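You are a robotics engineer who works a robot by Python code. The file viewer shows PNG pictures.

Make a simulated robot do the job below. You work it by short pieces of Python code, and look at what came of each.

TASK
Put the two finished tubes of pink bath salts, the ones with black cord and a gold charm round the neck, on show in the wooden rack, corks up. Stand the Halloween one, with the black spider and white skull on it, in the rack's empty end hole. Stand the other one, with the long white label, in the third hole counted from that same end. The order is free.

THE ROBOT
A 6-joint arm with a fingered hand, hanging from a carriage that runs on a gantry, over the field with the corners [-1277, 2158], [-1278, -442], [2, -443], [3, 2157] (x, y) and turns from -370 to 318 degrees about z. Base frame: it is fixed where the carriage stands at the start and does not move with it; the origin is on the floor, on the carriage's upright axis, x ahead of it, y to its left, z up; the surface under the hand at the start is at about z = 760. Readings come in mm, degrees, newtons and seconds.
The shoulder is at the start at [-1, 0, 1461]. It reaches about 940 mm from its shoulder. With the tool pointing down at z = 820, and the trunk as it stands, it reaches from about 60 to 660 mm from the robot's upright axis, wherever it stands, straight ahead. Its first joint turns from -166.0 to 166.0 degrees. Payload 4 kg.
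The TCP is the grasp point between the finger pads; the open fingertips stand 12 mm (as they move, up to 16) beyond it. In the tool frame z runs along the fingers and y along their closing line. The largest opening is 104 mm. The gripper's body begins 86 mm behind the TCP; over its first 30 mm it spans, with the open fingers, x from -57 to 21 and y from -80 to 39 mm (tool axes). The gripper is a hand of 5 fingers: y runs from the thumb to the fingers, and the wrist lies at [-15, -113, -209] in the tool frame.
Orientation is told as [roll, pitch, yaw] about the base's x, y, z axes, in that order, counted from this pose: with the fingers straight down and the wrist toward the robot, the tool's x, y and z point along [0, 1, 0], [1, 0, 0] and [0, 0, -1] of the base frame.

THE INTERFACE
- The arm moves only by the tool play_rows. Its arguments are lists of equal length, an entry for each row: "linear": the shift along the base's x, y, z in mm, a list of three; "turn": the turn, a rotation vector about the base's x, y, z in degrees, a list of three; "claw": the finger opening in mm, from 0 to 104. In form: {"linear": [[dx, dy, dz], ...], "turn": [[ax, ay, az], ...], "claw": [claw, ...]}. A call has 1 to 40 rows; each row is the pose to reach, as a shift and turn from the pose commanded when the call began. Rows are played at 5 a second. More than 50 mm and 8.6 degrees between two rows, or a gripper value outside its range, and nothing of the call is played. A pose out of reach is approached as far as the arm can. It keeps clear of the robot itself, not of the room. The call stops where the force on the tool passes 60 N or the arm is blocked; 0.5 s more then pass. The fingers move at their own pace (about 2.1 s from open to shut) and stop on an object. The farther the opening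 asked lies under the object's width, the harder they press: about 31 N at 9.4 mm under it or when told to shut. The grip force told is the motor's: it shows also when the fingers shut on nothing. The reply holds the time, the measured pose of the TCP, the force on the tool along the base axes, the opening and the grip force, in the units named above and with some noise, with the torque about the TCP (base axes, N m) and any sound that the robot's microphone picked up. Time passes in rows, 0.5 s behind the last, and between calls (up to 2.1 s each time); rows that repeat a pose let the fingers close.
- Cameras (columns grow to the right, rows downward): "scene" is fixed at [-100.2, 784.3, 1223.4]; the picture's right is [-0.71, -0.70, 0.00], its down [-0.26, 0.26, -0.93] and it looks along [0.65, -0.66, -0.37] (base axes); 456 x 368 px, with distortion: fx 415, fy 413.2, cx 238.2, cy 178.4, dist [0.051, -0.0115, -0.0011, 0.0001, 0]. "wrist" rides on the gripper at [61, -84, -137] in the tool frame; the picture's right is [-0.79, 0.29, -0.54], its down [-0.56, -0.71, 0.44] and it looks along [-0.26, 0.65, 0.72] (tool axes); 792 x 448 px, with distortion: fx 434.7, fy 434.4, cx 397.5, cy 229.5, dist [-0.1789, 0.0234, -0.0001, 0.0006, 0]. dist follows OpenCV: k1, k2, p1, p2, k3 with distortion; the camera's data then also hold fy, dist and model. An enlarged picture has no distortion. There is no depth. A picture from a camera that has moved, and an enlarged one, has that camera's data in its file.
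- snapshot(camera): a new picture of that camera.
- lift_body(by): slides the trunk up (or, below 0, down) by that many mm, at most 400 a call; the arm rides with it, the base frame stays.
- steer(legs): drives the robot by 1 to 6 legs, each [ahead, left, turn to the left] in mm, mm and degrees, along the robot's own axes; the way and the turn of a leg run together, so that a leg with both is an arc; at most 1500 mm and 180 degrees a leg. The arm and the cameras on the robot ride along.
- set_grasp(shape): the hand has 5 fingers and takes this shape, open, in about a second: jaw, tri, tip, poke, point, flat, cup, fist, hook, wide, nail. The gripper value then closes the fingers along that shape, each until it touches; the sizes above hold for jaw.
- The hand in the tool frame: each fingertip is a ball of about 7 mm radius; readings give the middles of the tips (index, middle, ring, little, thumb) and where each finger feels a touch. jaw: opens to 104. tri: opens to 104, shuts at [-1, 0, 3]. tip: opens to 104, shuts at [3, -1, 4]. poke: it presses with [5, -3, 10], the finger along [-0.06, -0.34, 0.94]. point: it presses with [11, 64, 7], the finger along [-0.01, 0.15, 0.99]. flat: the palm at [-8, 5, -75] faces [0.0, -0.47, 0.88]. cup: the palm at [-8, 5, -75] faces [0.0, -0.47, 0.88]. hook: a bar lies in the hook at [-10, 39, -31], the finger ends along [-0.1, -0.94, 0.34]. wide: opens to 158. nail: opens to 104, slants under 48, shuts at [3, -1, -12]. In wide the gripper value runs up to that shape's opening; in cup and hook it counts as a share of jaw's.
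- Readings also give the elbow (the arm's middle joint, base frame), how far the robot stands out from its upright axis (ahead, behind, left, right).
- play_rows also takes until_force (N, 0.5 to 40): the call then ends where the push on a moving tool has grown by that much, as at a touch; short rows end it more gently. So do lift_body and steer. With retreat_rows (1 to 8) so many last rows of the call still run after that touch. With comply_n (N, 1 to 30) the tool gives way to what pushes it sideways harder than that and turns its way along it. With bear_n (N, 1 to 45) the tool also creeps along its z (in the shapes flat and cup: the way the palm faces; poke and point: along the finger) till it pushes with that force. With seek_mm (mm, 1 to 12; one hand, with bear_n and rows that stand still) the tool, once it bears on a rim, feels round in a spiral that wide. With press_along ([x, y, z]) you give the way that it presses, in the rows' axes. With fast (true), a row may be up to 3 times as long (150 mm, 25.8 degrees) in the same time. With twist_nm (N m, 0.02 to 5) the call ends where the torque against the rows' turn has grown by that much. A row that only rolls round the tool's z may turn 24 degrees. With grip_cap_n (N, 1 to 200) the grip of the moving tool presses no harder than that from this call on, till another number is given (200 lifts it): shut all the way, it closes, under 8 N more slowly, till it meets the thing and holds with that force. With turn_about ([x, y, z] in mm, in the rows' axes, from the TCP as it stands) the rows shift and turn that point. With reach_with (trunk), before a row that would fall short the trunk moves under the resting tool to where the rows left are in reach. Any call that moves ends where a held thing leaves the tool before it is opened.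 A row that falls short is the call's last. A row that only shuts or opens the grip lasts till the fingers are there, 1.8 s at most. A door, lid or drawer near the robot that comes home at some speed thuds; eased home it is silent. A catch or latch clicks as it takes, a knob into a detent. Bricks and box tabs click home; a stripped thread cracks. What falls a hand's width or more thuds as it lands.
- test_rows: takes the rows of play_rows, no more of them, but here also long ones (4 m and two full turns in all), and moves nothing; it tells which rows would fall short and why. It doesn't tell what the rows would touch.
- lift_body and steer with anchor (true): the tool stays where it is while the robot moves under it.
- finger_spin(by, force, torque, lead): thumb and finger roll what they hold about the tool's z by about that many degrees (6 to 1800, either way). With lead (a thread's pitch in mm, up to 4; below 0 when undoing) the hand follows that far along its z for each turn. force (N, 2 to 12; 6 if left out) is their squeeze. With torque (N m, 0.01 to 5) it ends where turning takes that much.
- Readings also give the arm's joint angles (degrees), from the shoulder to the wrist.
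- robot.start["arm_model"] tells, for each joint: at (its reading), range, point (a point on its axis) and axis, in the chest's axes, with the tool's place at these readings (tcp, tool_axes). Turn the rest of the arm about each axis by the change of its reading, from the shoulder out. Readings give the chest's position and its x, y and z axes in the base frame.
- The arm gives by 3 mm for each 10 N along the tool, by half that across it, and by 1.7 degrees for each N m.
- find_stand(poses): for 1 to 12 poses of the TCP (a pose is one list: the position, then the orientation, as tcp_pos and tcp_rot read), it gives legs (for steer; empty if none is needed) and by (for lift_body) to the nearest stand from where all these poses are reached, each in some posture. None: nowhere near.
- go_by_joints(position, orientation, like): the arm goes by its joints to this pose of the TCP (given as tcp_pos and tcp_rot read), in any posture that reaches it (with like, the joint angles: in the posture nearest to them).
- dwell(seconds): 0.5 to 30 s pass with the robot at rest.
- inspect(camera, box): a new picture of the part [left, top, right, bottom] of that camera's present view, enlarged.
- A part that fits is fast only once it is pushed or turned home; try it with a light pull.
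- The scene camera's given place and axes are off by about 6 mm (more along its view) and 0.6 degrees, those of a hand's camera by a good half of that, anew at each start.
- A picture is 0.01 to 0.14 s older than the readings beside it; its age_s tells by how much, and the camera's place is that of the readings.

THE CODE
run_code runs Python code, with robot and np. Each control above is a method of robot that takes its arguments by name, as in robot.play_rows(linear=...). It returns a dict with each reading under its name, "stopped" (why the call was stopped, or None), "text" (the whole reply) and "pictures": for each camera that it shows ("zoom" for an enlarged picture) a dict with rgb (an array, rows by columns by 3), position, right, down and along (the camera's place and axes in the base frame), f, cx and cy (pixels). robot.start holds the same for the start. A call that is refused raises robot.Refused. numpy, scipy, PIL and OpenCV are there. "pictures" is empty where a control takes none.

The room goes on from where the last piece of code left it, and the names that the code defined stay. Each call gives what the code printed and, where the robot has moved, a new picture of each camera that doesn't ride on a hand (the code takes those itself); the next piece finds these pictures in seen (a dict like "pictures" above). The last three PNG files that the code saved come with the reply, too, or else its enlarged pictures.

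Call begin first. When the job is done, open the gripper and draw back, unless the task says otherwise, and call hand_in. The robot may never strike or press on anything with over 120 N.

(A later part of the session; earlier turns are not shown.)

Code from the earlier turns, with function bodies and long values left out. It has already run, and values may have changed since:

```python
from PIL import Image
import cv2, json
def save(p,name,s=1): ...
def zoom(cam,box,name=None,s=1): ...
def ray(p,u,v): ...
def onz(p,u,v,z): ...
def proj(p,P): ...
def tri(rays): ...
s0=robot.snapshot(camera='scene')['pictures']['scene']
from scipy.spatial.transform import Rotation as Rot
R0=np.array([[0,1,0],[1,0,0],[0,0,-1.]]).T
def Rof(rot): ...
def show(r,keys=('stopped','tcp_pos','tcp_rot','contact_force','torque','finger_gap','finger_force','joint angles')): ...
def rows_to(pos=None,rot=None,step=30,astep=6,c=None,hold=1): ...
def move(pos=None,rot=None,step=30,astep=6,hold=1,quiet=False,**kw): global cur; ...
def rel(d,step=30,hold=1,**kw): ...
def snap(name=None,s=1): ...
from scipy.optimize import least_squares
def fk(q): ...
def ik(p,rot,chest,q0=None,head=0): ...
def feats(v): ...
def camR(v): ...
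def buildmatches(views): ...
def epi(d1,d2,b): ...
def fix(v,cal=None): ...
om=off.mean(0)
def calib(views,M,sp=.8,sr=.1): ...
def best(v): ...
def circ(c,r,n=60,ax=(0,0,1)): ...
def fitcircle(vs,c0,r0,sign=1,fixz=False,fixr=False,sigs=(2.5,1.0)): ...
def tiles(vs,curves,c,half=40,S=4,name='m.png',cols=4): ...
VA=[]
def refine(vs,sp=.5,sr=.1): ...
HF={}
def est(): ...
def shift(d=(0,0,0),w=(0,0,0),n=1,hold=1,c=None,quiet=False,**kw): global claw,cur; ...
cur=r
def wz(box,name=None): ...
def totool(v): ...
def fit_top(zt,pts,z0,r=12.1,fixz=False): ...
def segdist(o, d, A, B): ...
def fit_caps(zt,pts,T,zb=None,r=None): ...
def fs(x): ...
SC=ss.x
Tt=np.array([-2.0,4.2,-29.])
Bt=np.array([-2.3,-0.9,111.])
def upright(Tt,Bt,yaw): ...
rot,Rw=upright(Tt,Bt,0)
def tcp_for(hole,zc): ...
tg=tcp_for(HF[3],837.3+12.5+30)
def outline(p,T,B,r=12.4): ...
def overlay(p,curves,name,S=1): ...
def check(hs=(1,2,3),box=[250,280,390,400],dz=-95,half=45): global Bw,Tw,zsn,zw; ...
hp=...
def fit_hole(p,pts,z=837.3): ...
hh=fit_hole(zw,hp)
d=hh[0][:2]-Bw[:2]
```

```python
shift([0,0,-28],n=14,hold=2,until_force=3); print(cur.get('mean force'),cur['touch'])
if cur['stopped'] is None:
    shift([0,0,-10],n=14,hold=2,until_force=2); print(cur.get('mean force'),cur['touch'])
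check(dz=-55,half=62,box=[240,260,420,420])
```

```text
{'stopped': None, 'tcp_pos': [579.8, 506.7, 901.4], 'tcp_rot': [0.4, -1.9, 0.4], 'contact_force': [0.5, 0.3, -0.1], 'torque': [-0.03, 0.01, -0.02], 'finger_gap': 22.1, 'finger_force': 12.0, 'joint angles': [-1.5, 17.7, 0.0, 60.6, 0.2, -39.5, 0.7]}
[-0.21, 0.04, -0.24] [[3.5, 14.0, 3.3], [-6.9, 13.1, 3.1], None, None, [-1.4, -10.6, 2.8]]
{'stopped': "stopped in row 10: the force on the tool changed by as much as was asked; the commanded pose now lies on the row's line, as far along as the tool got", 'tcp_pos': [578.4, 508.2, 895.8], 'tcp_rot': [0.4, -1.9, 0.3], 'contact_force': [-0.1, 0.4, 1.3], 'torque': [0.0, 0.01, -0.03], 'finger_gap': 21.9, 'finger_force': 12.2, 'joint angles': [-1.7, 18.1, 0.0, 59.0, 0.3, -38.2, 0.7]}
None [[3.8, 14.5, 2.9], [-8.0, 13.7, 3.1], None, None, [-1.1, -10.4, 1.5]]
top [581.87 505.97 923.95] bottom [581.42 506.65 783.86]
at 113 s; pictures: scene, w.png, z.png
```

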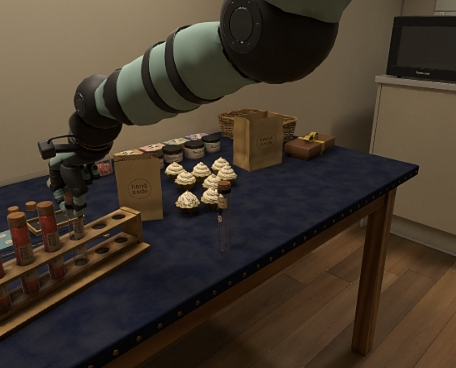

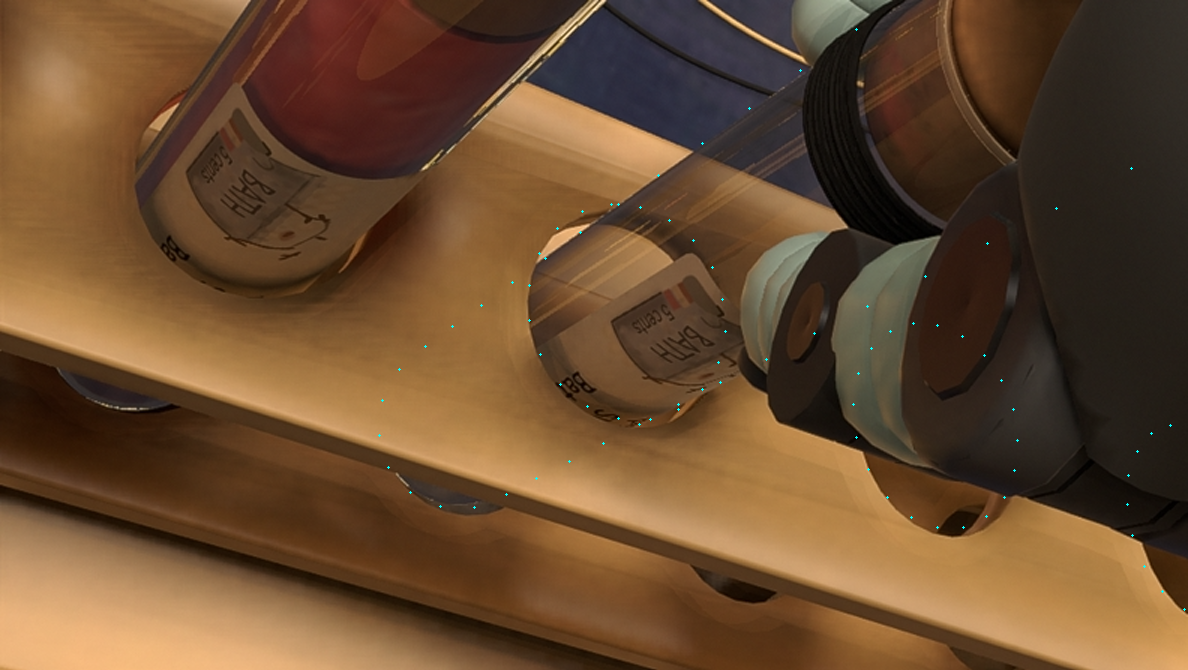

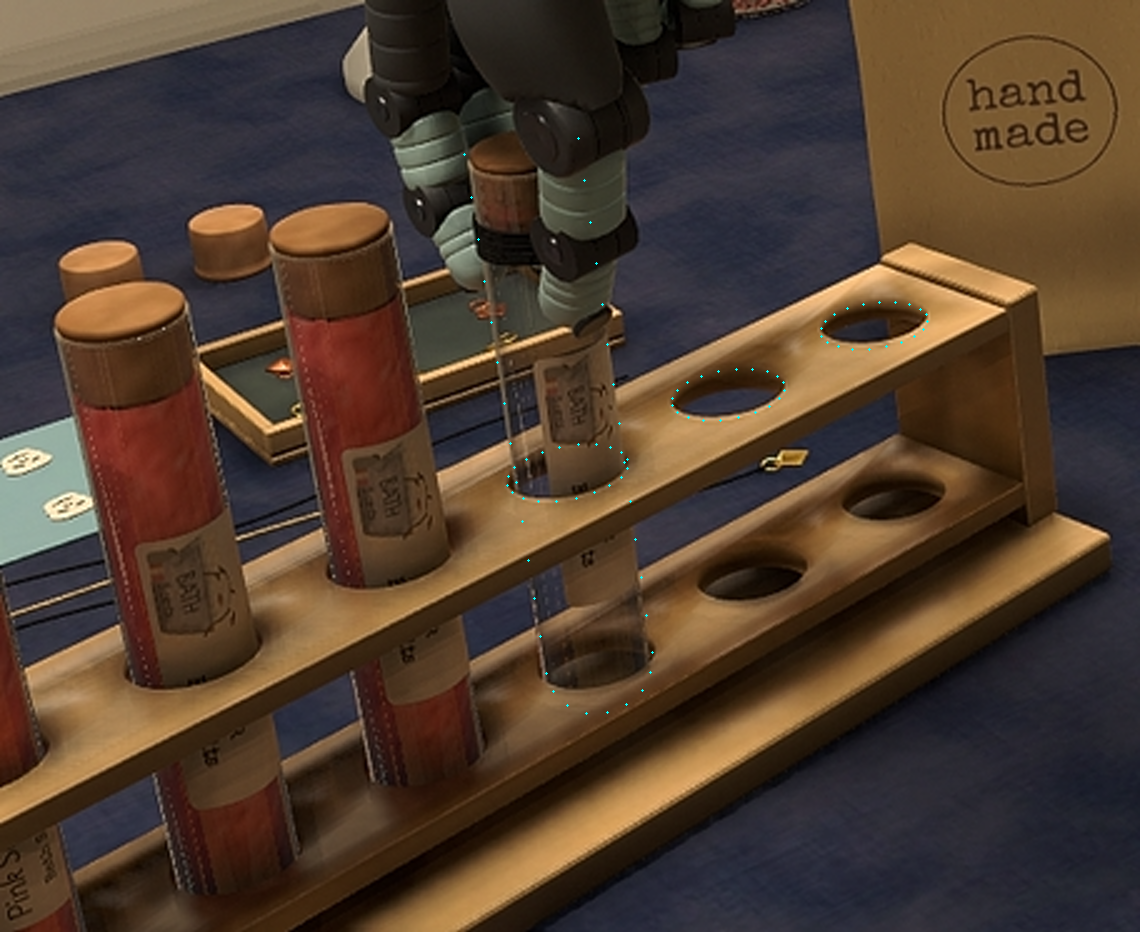

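```python
claw=22
shift(c=50,n=7,hold=3); print(cur.get('touch'),cur['fingertips'])
shift([0,0,60],n=12,hold=1,until_force=4)
if cur['stopped'] is None: shift([0,0,70],n=4,hold=2)
p=snap('w.png')
z=zoom('scene',[0,180,160,310],'z.png',2)
```

```text
{'stopped': None, 'tcp_pos': [578.4, 508.1, 895.5], 'tcp_rot': [0.6, -1.9, 0.5], 'contact_force': [0.3, 0.2, 0.9], 'torque': [-0.02, -0.02, 0.0], 'finger_gap': 50.1, 'finger_force': 0.0, 'joint angles': [-1.7, 18.1, 0.0, 58.9, 0.3, -38.1, 0.7]}
None [[8.8, 31.7, 4.1], [-9.5, 32.4, 3.8], [-26.4, -8.2, -55.4], [-41.0, -9.6, -62.4], [0.4, -33.2, 3.4]]
{'stopped': None, 'tcp_pos': [578.9, 506.2, 954.4], 'tcp_rot': [0.4, -1.9, 0.3], 'contact_force': [-0.4, -0.5, -0.2], 'torque': [0.03, -0.01, -0.04], 'finger_gap': 50.1, 'finger_force': 0.1, 'joint angles': [-1.6, 15.3, 0.0, 73.9, 0.3, -50.3, 0.6]}
{'stopped': None, 'tcp_pos': [577.4, 506.1, 1024.6], 'tcp_rot': [0.4, -2.0, 0.4], 'contact_force': [0.7, -0.1, 0.1], 'torque': [-0.02, 0.02, -0.01], 'finger_gap': 50.0, 'finger_force': 0.2, 'joint angles': [-1.6, 15.0, 0.0, 86.6, 0.4, -62.7, 0.5]}
at 120 s; pictures: scene, w.png, z.png
```

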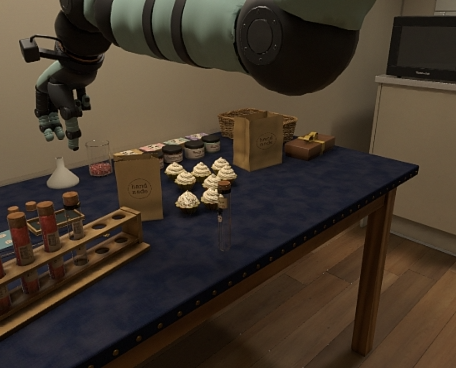

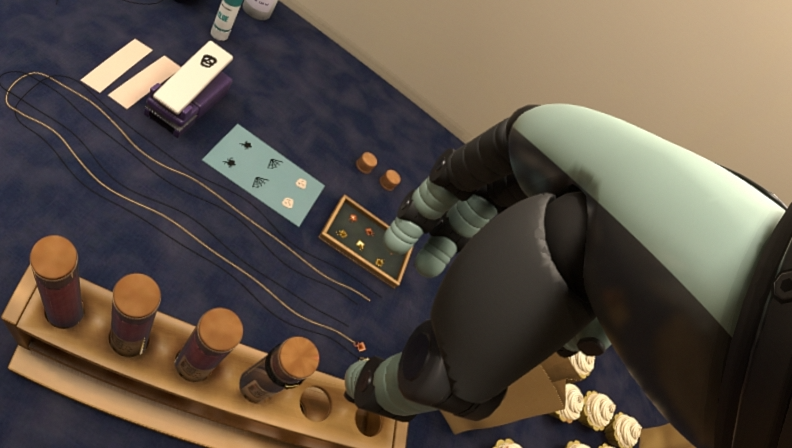

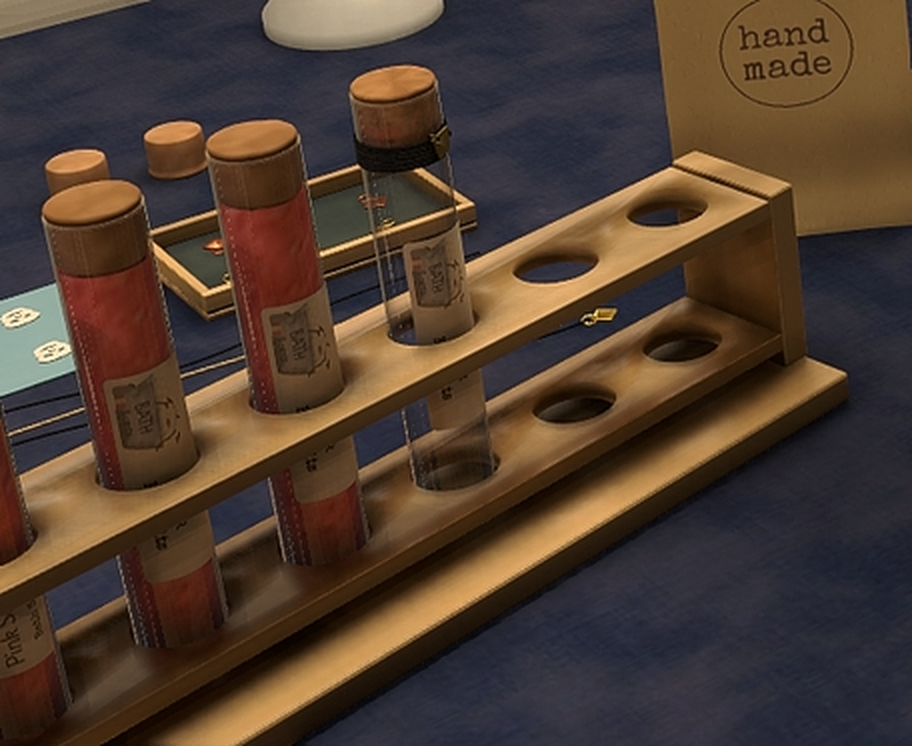

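```python
print(onz(VA[0],273,122,760),onz(VA[0],313,187,760))
print(tri([ray(VA[0],332,22),ray(VA[2],196,458-448),ray(VA[3],1139-792,507-448)]))
print(tri([ray(VA[0],386,95),ray(VA[2],286,516-448),ray(VA[3],1193-792,565-448)]))
sf=fix(s0,SC)
print(tri([ray(VA[0],332,22),ray(sf,114,162)]),tri([ray(VA[0],386,95),ray(sf,159,158)]))
for z in (884,960,1020,1068):
    print(z,ik([452.6,263.4,z],[0,0,-45],[-6,484,1555],[-25,10,0,80,20,-50,0]),ik([602,412,z],[0,0,35],[-6,260,1555],[0,20,0,70,-20,-50,0]))
print(ik([500,263,1050],[0,0,-20],[-6,484,1555],[-25,10,0,80,20,-50,0]))
```

```text
[707.86 347.78 760.  ] [662.06 266.88 760.  ]
(array([710.75, 347.04, 909.86]), [2.2416071985324617, 2.6537019141204023, 1.3353274885106505])
(array([682.82, 267.08, 908.76]), [4.587938183666365, 2.1732974223291746, 2.758326649364168])
(array([716.28, 348.39, 909.02]), [0.02106595102588222, 0.021065951026009094]) (array([664.06, 266.99, 913.72]), [2.1023273884135314, 2.102327388413617])
884 (array([ 18.09,   8.11,   0.  ,  71.37,  22.02, -43.42,   6.53]), np.float64(3.962517420227776e-12), np.float64(61.97843676509579)) (array([ -5.53,  43.32,   0.  ,  11.87, -18.26, -20.71, -17.59]), np.float64(1.3452382082983088), np.float64(9.871435782201955))
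960 (array([ 16.48,   6.66,   0.  ,  87.13,  31.17, -56.28,  -3.25]), np.float64(1.8329852563812243e-11), np.float64(52.82505425225261)) (array([ -4.34,  29.81,   0.  ,  52.71, -26.44, -46.42,  -5.52]), np.float64(2.629908491568517e-13), np.float64(50.70926826850978))
1020 (array([ 14.17,   8.67,   0.  ,  96.08,  46.14, -64.68, -17.76]), np.float64(1.5746604241264138e-13), np.float64(37.8592393925835)) (array([ -3.26,  29.01,   0.  ,  65.08, -34.93, -56.42,   3.9 ]), np.float64(1.629262315814013e-13), np.float64(49.07117268766482))
1068 (array([  28.94,   28.39,    0.  ,   84.05, -144.08, -106.48,  158.16]), np.float64(3.2543538124785337e-13), np.float64(-60.07822798101665)) (array([ -2.11,  30.61,   0.  ,  71.51, -45.05, -62.49,  14.31]), np.float64(6.075406634507899e-11), np.float64(38.94856998596788))
(array([ 29.44,  13.27,   0.  ,  94.37, -16.96, -70.22,   8.46]), np.float64(1.7539940499088e-13), np.float64(44.782431036431916))
at 120 s; pictures: none, as the robot has not moved
```

```python
for z in (895,1000): print(ik([602,412,z],[0,-2,32],[-6,330,1555],[0,20,0,70,-20,-50,0]))
print(robot.test_rows(**rows_to([440,263,1000],[0,0,-45],step=20,astep=4))['text'])
claw=60
move([440,263,1000],[0,0,-45],step=20,astep=4,hold=2)
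VA2=[]
for p in ([420,230,985],[420,300,980],[452.6,263.4,960]):
    move(p,[0,0,-45],hold=3); VA2.append(best(snap()))
    print(fitcircle(VA2[-1:],[452.6,263.4,912],12.1,fixz=True,fixr=True))
x=fitcircle(VA2,[452.6,263.4,912],12.1); print(x)
tiles(VA2,[circ(x[:3],x[3],24)],x[:3],name='a.png'); save(VA2[-1],'w.png')
```

```text
(array([  3.07,  33.11,   0.  ,  33.43, -24.83, -30.52, -15.39]), np.float64(1.3409714190367131e-09), np.float64(31.432061215868067))
(array([  4.74,  26.77,   0.  ,  64.39, -37.63, -51.93,   1.15]), np.float64(1.726889925289077e-10), np.float64(46.36529015840889))
every row is in reach
fingertips at the last pose, as now bent (base frame): [[470.0, 248.0, 996.0], [457.0, 235.0, 996.0], [418.0, 252.0, 1056.0], [405.0, 241.0, 1062.0], [418.0, 288.0, 997.0]]
{'stopped': None, 'tcp_pos': [439.3, 263.5, 997.5], 'tcp_rot': [0.0, 0.1, -45.1], 'contact_force': [-0.2, -0.5, -0.5], 'torque': [0.0, 0.01, 0.0], 'finger_gap': 59.2, 'finger_force': 0.1, 'joint angles': [14.7, 5.0, 0.0, 96.7, 40.6, -62.6, -12.6]}
{'stopped': None, 'tcp_pos': [421.7, 231.7, 987.9], 'tcp_rot': [-0.1, 0.1, -45.1], 'contact_force': [0.0, -0.4, 0.1], 'torque': [0.02, -0.02, 0.01], 'finger_gap': 59.2, 'finger_force': 0.0, 'joint angles': [22.5, 3.4, 0.0, 96.3, 28.6, -61.9, -7.8]}
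[452.07 263.44 912.    12.1 ]
{'stopped': None, 'tcp_pos': [420.2, 299.2, 981.1], 'tcp_rot': [0.0, 0.0, -45.1], 'contact_force': [-0.1, 0.5, -0.4], 'torque': [0.01, -0.01, 0.0], 'finger_gap': 59.2, 'finger_force': 0.0, 'joint angles': [9.5, 0.5, 0.0, 98.7, 44.0, -60.1, -10.6]}
[451.93 263.33 912.    12.1 ]
{'stopped': None, 'tcp_pos': [452.4, 262.9, 961.2], 'tcp_rot': [-0.1, 0.0, -45.0], 'contact_force': [0.3, -0.1, 0.3], 'torque': [-0.01, 0.01, 0.0], 'finger_gap': 59.0, 'finger_force': 0.1, 'joint angles': [15.9, 5.8, 0.0, 88.5, 31.8, -56.8, -3.8]}
[451.68 263.34 912.    12.1 ]
[451.82 263.65 912.55  12.01]
at 128 s; pictures: scene, a.png, w.png
```

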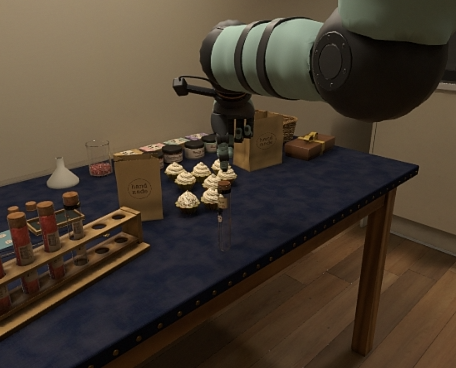

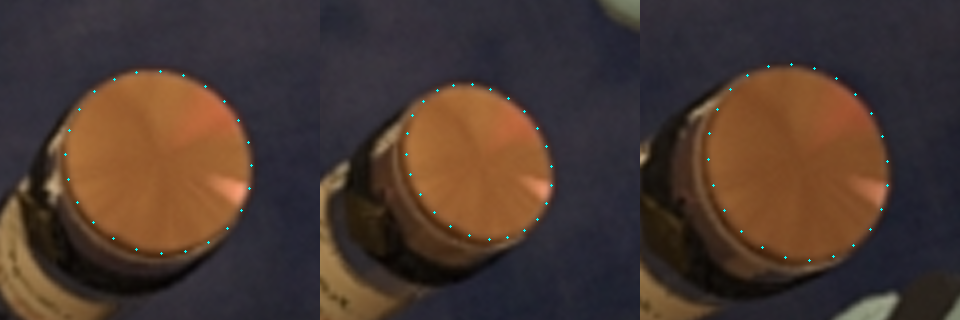

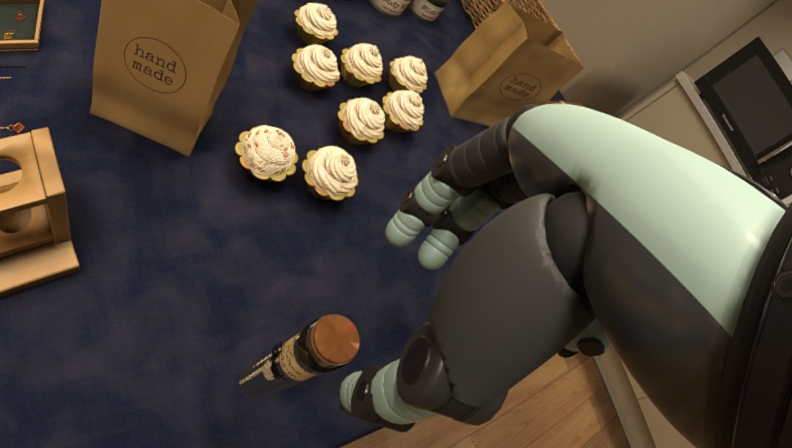

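```python
tg=np.array([451.3,265.7])
e,v=est()
shift([tg[0]-e[0],tg[1]-e[1],925-e[2]],n=3,hold=2)
e,v=est()
shift([tg[0]-e[0],tg[1]-e[1],884-e[2]],n=9,hold=2,until_force=4)
e,v=est(); print(e)
if np.linalg.norm(tg-e[:2])>.9: shift([.7*(tg[0]-e[0]),.7*(tg[1]-e[1]),0])
shift(c=36,n=6,hold=3,grip_cap_n=12)
e,v=est(); print(e,cur['fingertips'],cur.get('touch'))
z=zoom('wrist',[260,200,480,420],'w.png')
z=zoom('scene',[180,160,276,256],'z.png',2)
```

```text
{'stopped': None, 'tcp_pos': [451.5, 266.9, 922.5], 'tcp_rot': [0.0, 0.0, -45.1], 'contact_force': [-0.4, 0.4, -0.3], 'torque': [0.0, -0.06, 0.01], 'finger_gap': 59.0, 'finger_force': 0.1, 'joint angles': [16.3, 5.8, 0.0, 81.4, 26.7, -50.6, 2.0]}
{'stopped': None, 'tcp_pos': [450.8, 266.0, 883.6], 'tcp_rot': [0.0, 0.1, -45.0], 'contact_force': [-1.2, -0.1, 0.1], 'torque': [0.01, 0.0, -0.02], 'finger_gap': 59.0, 'finger_force': 0.0, 'joint angles': [17.3, 6.9, 0.0, 72.8, 22.4, -43.7, 6.5]}
[451.24 265.22 883.2 ]
{'stopped': None, 'tcp_pos': [450.6, 266.1, 883.6], 'tcp_rot': [0.0, 0.1, -45.0], 'contact_force': [-0.7, 0.0, 0.2], 'torque': [0.01, 0.03, 0.02], 'finger_gap': 36.6, 'finger_force': 0.0, 'joint angles': [17.3, 6.8, 0.0, 72.9, 22.4, -43.7, 6.5]}
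[451.04 265.32 883.2 ] [[8.3, 25.2, 3.6], [-10.2, 26.4, 3.4], [-26.5, -6.2, -55.1], [-42.4, -10.0, -61.7], [0.0, -25.9, 2.9]] None
at 134 s; pictures: scene, w.png, z.png
```

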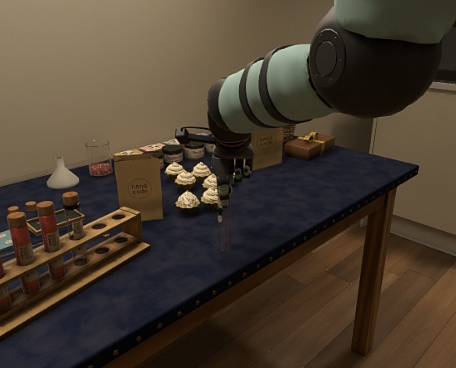

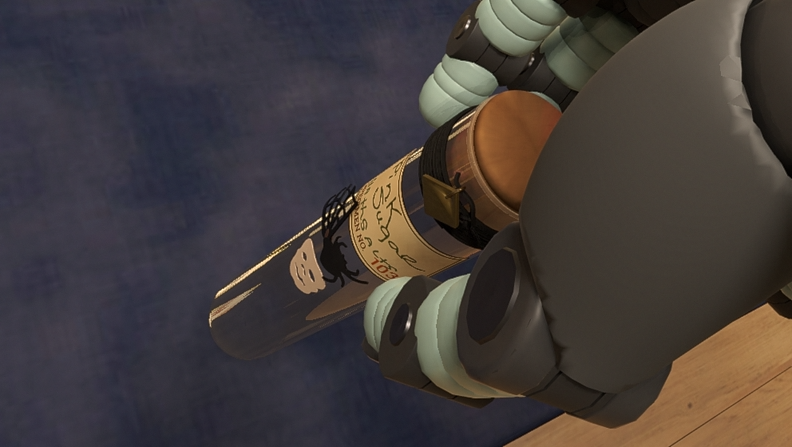

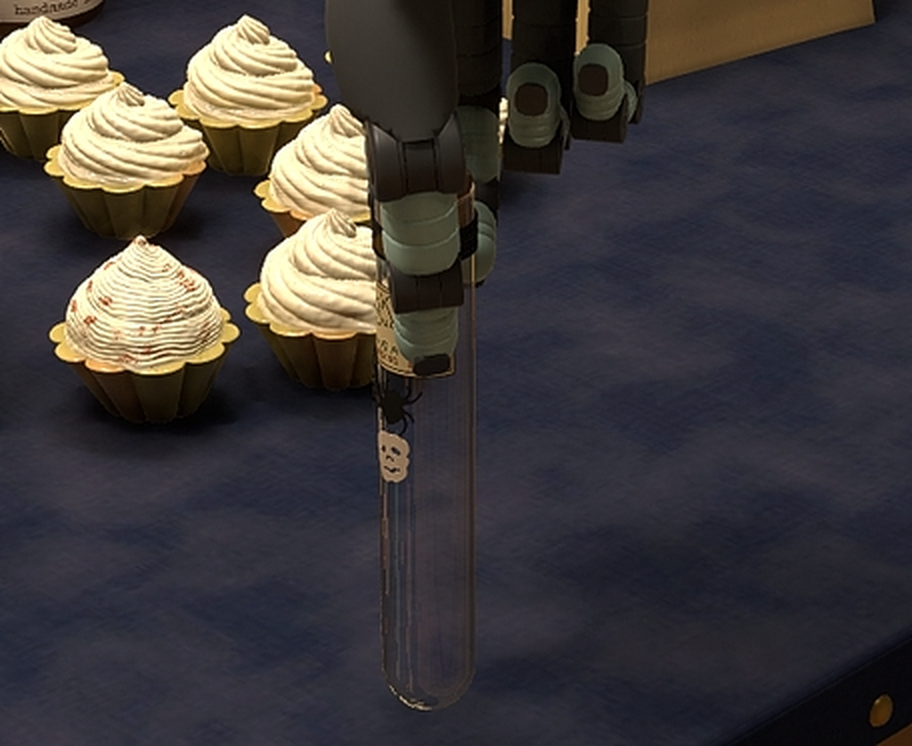

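```python
shift(c=11,n=6,hold=6,grip_cap_n=12); print(cur.get('touch'),cur['fingertips'])
z=zoom('wrist',[260,200,480,420],'a.png')
t=cur.get('touch') or [None]*5
if cur['finger_gap']>19 and all(t[i] is not None for i in (0,1,4)):
    shift([0,0,24],n=6,hold=2); print(cur.get('touch'))
    if cur['stopped'] is None and cur['finger_gap']>18:
        shift([0,0,102],n=10,hold=3); print(cur.get('touch'))
z=zoom('wrist',[260,200,480,420],'w.png')
```

```text
{'stopped': None, 'tcp_pos': [450.6, 266.1, 883.5], 'tcp_rot': [0.0, 0.1, -45.0], 'contact_force': [-0.2, 0.1, -0.4], 'torque': [0.0, -0.03, 0.05], 'finger_gap': 20.0, 'finger_force': 12.4, 'joint angles': [17.3, 6.8, 0.0, 72.9, 22.4, -43.7, 6.5]}
[[5.1, 13.5, 4.2], [-6.1, 12.0, 3.0], None, None, [0.3, -11.0, 3.4]] [[8.0, 17.3, 3.9], [-9.4, 15.9, 3.1], [-27.7, -5.1, -64.9], [-43.3, -7.9, -70.8], [0.0, -15.3, 2.6]]
{'stopped': None, 'tcp_pos': [451.8, 265.9, 907.7], 'tcp_rot': [0.0, 0.0, -45.0], 'contact_force': [0.7, 0.4, -0.1], 'torque': [0.05, 0.0, 0.0], 'finger_gap': 20.0, 'finger_force': 12.0, 'joint angles': [16.8, 5.9, 0.0, 78.5, 24.8, -48.0, 3.9]}
[[5.2, 13.5, 4.2], [-5.5, 12.3, 2.9], None, None, [-0.3, -10.5, 3.1]]
{'stopped': None, 'tcp_pos': [450.0, 265.9, 1010.8], 'tcp_rot': [0.0, 0.1, -45.0], 'contact_force': [0.6, 0.3, -0.4], 'torque': [0.02, -0.02, -0.06], 'finger_gap': 20.3, 'finger_force': 12.2, 'joint angles': [13.7, 6.8, 0.0, 96.3, 43.9, -63.6, -15.2]}
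[[5.0, 14.0, 4.5], [-5.7, 11.7, 2.6], None, None, [-0.5, -11.1, 2.3]]
at 141 s; pictures: scene, a.png, w.png
```

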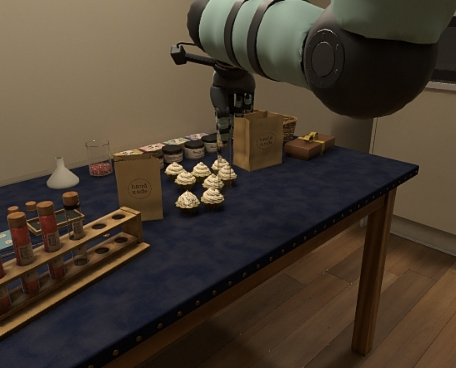

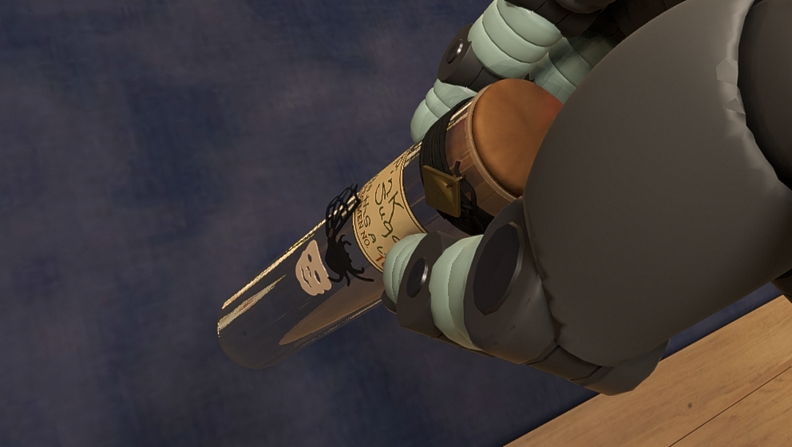

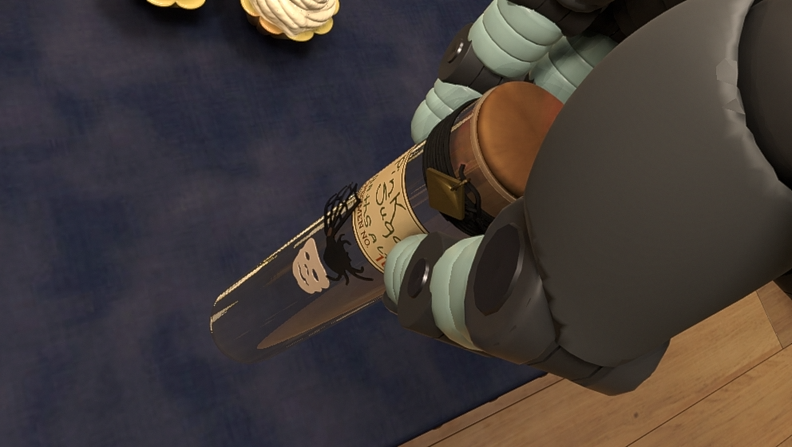

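```python
rows=rows_to([480,400,1025],[0,0,0],step=12,astep=3); print(robot.test_rows(**rows)['text'])
move([480,400,1025],[0,0,0],step=12,astep=3,hold=2)
r=robot.steer(legs=[[0,-145,0]]); cur=r; show(r); print(r['robot x, y, heading'],r['touch'])
rows=rows_to([590,400,1010],[0,0,32],step=12,astep=3); tt=robot.test_rows(**rows)['text']; print(tt)
if 'every row' in tt:
    move([590,400,1010],[0,0,32],step=12,astep=3,hold=3)
print(cur['touch'])
zh=wz([268,295,388,395],'w.png'); zg=wz([270,225,460,400],'a.png')
```

```text
every row is in reach
fingertips at the last pose, as now bent (base frame): [[499.0, 406.0, 1019.0], [497.0, 389.0, 1020.0], [477.0, 372.0, 1089.0], [474.0, 356.0, 1094.0], [465.0, 399.0, 1021.0]]
{'stopped': None, 'tcp_pos': [479.7, 398.4, 1023.4], 'tcp_rot': [-0.1, -0.4, -0.1], 'contact_force': [-0.9, -0.1, -0.2], 'torque': [0.0, -0.03, 0.0], 'finger_gap': 19.2, 'finger_force': 11.3, 'joint angles': [21.0, 4.6, 0.0, 101.2, -33.8, -66.7, 14.3]}
{'stopped': None, 'tcp_pos': [479.7, 254.2, 1023.3], 'tcp_rot': [0.0, -0.4, -0.1], 'contact_force': [-0.8, -0.3, -0.4], 'torque': [-0.01, 0.03, -0.01], 'finger_gap': 19.3, 'finger_force': 11.9, 'joint angles': [20.8, 4.5, 0.0, 101.2, -33.7, -66.6, 14.3]}
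[-2.4, 337.3, -0.5] [[4.9, 14.3, 4.3], [-7.1, 12.0, 3.1], None, None, [-0.7, -9.5, 3.2]]
every row is in reach
fingertips at the last pose, as now bent (base frame): [[602.0, 415.0, 1006.0], [609.0, 400.0, 1007.0], [601.0, 375.0, 1076.0], [607.0, 360.0, 1081.0], [576.0, 391.0, 1007.0]]
{'stopped': None, 'tcp_pos': [589.7, 400.5, 1010.6], 'tcp_rot': [-0.1, -0.3, 32.1], 'contact_force': [0.5, 0.5, 0.3], 'torque': [-0.02, 0.03, -0.01], 'finger_gap': 19.3, 'finger_force': 12.1, 'joint angles': [6.6, 25.3, 0.0, 69.5, -43.3, -56.3, 5.2]}
[[4.6, 15.0, 3.9], [-6.9, 11.7, 3.0], None, None, [0.3, -9.5, 3.2]]
at 151 s; pictures: scene, w.png, a.png
```

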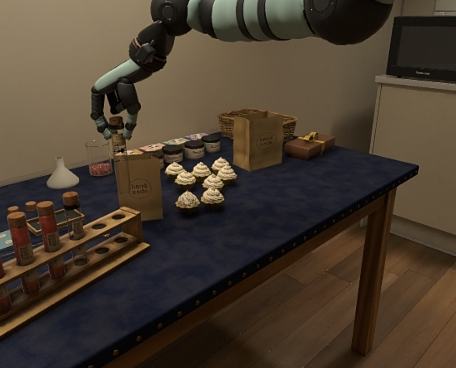

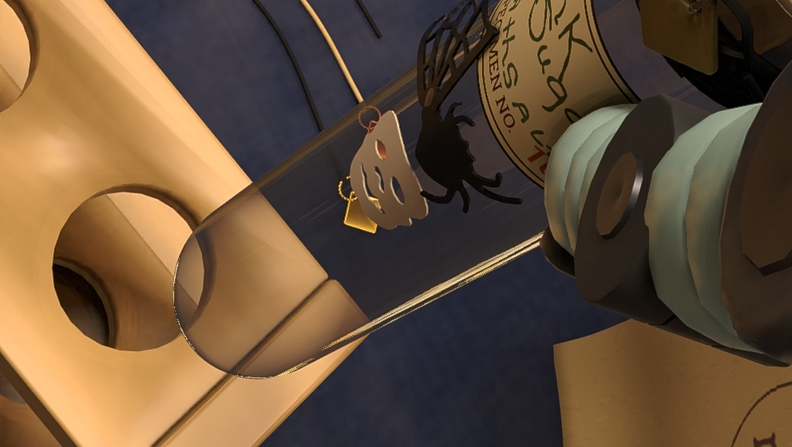

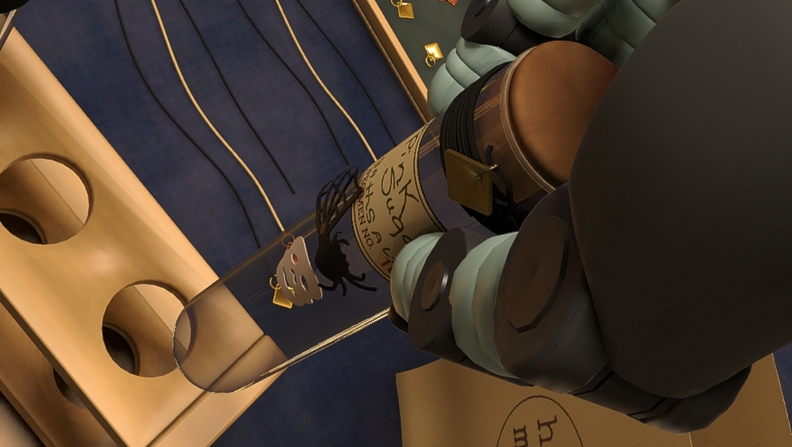

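```python
zt=totool(zg); zht=totool(zh)
topA=[(562,40),(535,48),(516,70),(509,100),(516,133),(535,163),(556,180),(590,47),(612,63)]
print(fit_top(zt,topA,-29)); T=fit_top(zt,topA,-29,r=12.15,fixz=True); print(T)
T=np.r_[T[0][:2],-29]
ptsA=[(415,67),(360,104),(300,147),(252,182),(205,220),(183,250),(173,290),(180,328),(200,358),(228,374),(258,378),(290,372),(330,354),(400,315),(470,277),(540,239)]
for zb_,r_ in((111,None),(None,12.3)):
    print(fit_caps(zht,ptsA,T,zb_,r_))
Tt=T;Bt=fit_caps(zht,ptsA,T,111,None)[0][0]
hh=fit_hole(best(zh),[(52,270),(62,228),(88,197),(125,184),(165,193),(200,222),(214,262),(207,300),(170,340),(130,351),(90,338),(62,305)]);print(hh)
rot,Rw=upright(Tt,Bt,32); print(rot)
tg=tcp_for(HF[1],837.3+12.5+25); print(tg)
move([tg[0],tg[1],1005],rot,step=8,hold=1)
move(tg,rot,step=8,hold=3)
check(dz=-75,half=62,box=[240,280,380,400])
```

```text
(array([  1.3 ,   0.95, -31.57]), array([-0.14, -0.36, -0.16,  0.31,  0.4 ,  0.07, -0.48,  0.13,  0.16]))
(array([  0.2 ,   3.19, -29.  ]), array([-0.09, -0.41, -0.22,  0.3 ,  0.47,  0.24, -0.24,  0.3 ,  0.43]))
((array([ -1.69,   2.02, 111.  ]), np.float64(12.18594077508857)), array([-0.36,  0.01,  0.19,  0.29,  0.03, -0.06, -0.09, -0.08,  0.09,
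        0.06, -0.02,  0.07,  0.32,  0.01, -0.17, -0.32]))
((array([ -2.08,   2.62, 112.47]), 12.3), array([-0.43, -0.05,  0.14,  0.25,  0.01, -0.06, -0.08, -0.06,  0.11,
        0.07, -0.02,  0.04,  0.28, -0.05, -0.23, -0.4 ]))
(array([601.89, 412.08,  13.72]), array([-0.03,  0.04,  0.32,  0.18, -0.36, -0.19,  0.1 ,  0.12,  0.02,
        0.15, -0.06, -0.29]))
[ 0.77 -0.48 32.  ]
[599.23 410.77 985.79]
{'stopped': None, 'tcp_pos': [598.6, 410.5, 1004.0], 'tcp_rot': [0.9, 0.0, 31.9], 'contact_force': [-0.1, -0.1, 0.2], 'torque': [-0.01, 0.02, 0.03], 'finger_gap': 19.3, 'finger_force': 12.1, 'joint angles': [5.4, 27.2, 0.0, 65.2, -41.3, -54.9, 4.2]}
{'stopped': None, 'tcp_pos': [600.5, 411.1, 985.8], 'tcp_rot': [0.6, -0.4, 32.0], 'contact_force': [-0.5, 0.3, -0.7], 'torque': [0.01, 0.0, 0.01], 'finger_gap': 19.3, 'finger_force': 12.1, 'joint angles': [4.7, 27.0, 0.0, 62.0, -37.1, -51.6, -0.1]}
top [ 603.    412.48 1014.28] bottom [603.06 412.02 874.26]
at 153 s; pictures: scene, w.png, z.png
```

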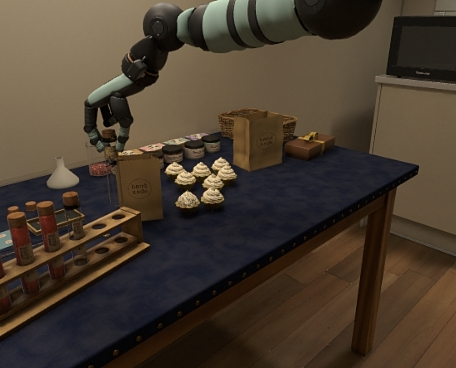

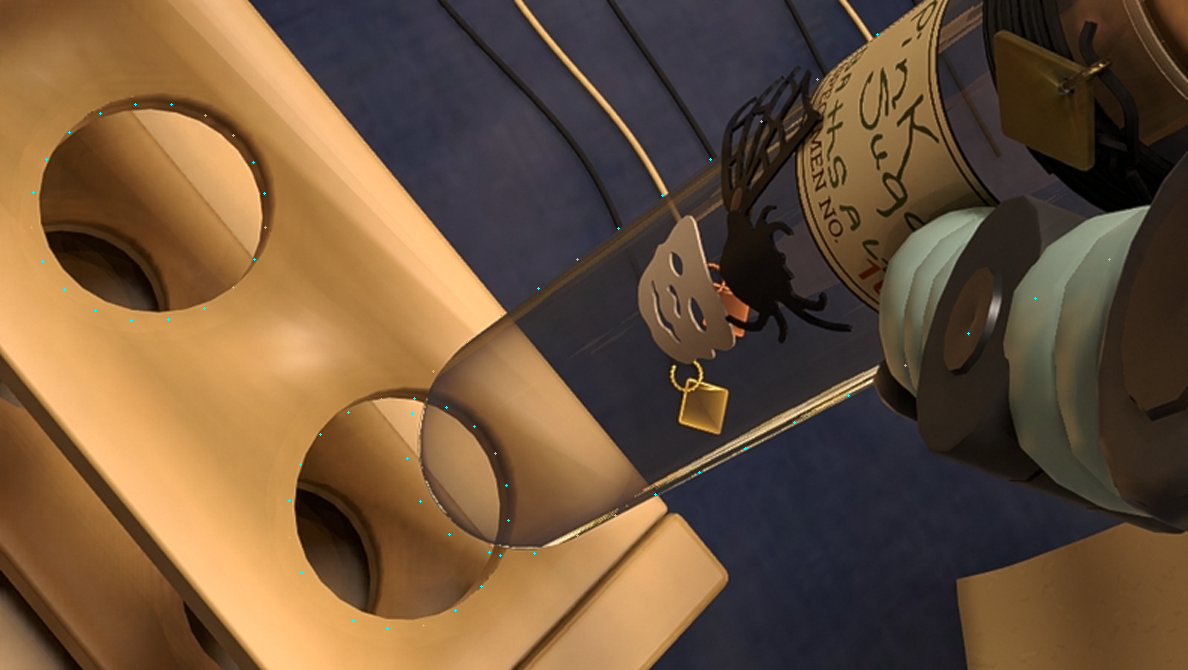

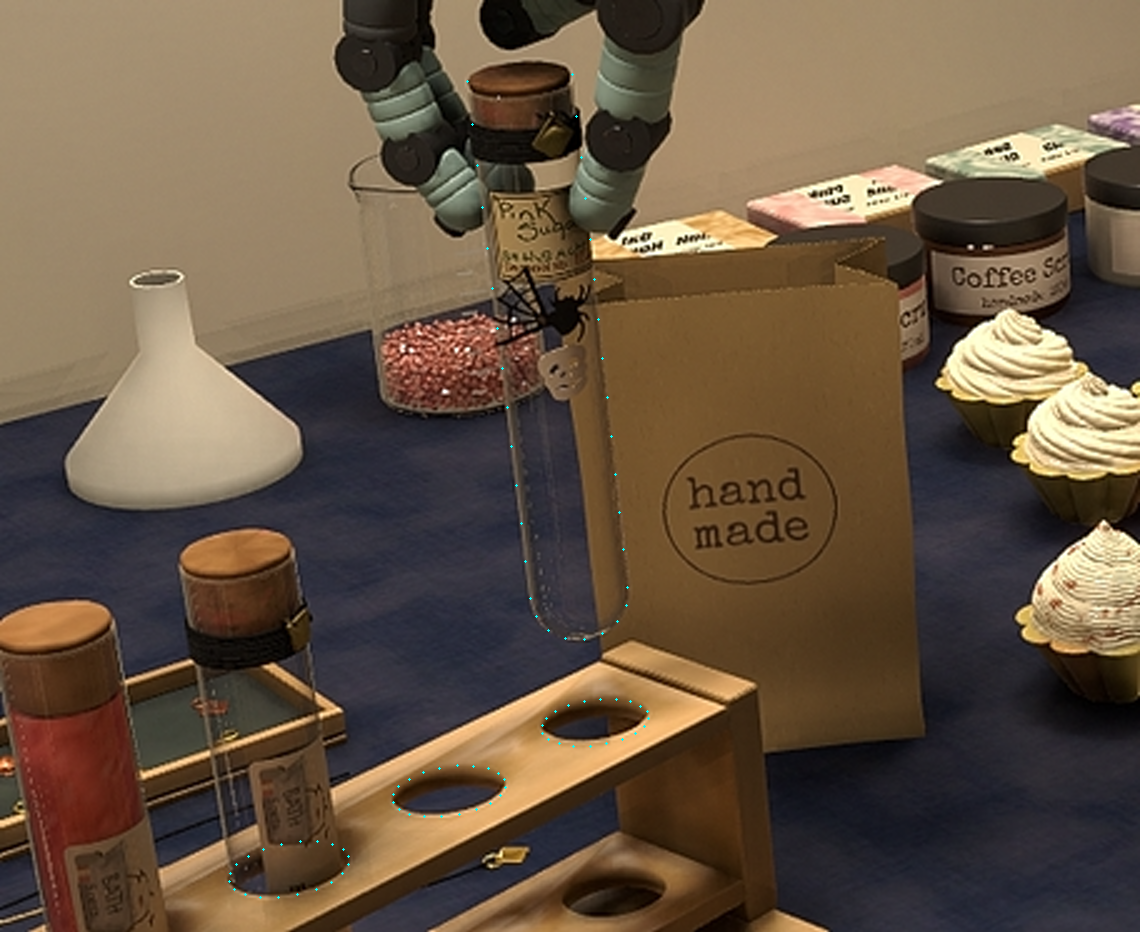

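```python
shift([-1.2,0.1,-23],n=6,hold=3,until_force=3)
check(dz=-75,half=62,box=[240,280,380,400])
```

```text
{'stopped': None, 'tcp_pos': [598.3, 411.6, 962.4], 'tcp_rot': [0.6, -0.4, 32.0], 'contact_force': [-0.5, -0.3, 0.3], 'torque': [-0.01, -0.01, 0.02], 'finger_gap': 19.3, 'finger_force': 11.4, 'joint angles': [4.3, 27.0, 0.0, 57.7, -33.8, -48.1, -4.0]}
top [601.15 412.68 991.53] bottom [601.21 412.22 851.51]
at 155 s; pictures: scene, w.png, z.png
```

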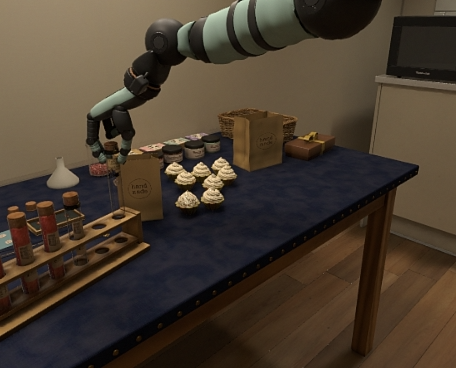

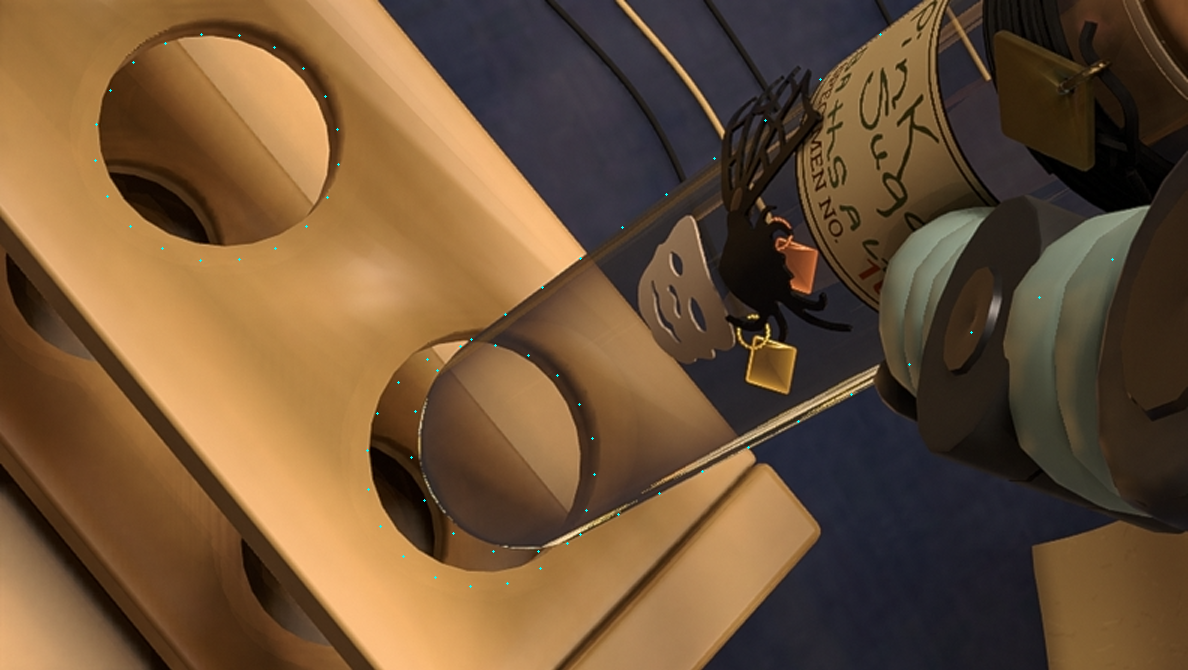

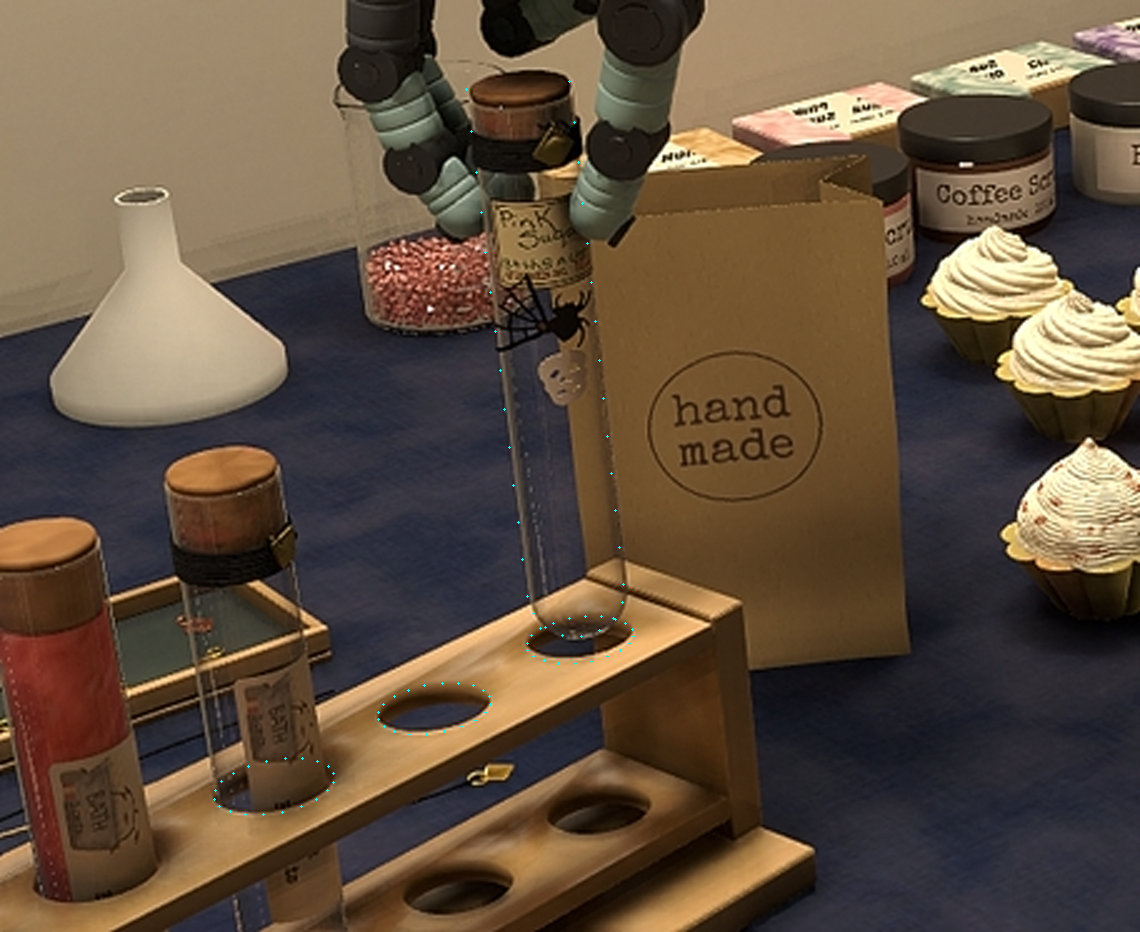

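```python
shift([0.5,0.6,-4],n=2,hold=1,until_force=3)
shift([0,0,-31],n=14,hold=3,until_force=3); print(cur.get('mean force'),cur['touch'])
check(dz=-65,half=62,box=[240,280,380,400])
```

```text
{'stopped': None, 'tcp_pos': [598.7, 411.2, 959.5], 'tcp_rot': [0.6, -0.4, 32.0], 'contact_force': [-0.4, -0.3, 0.2], 'torque': [0.02, -0.02, 0.0], 'finger_gap': 19.3, 'finger_force': 12.0, 'joint angles': [4.2, 27.2, 0.0, 56.5, -33.1, -47.4, -4.6]}
{'stopped': None, 'tcp_pos': [600.1, 411.9, 927.0], 'tcp_rot': [0.6, -0.4, 32.0], 'contact_force': [-0.3, -0.5, 0.0], 'torque': [0.0, 0.02, 0.0], 'finger_gap': 19.3, 'finger_force': 12.2, 'joint angles': [3.6, 28.7, 0.0, 48.2, -29.2, -41.5, -9.5]}
[0.12, -0.08, 0.1] [[5.1, 14.0, 3.8], [-7.4, 11.1, 2.7], None, None, [0.2, -9.9, 2.6]]
top [602.1  413.73 956.58] bottom [602.16 413.27 816.56]
at 160 s; pictures: scene, w.png, z.png
```

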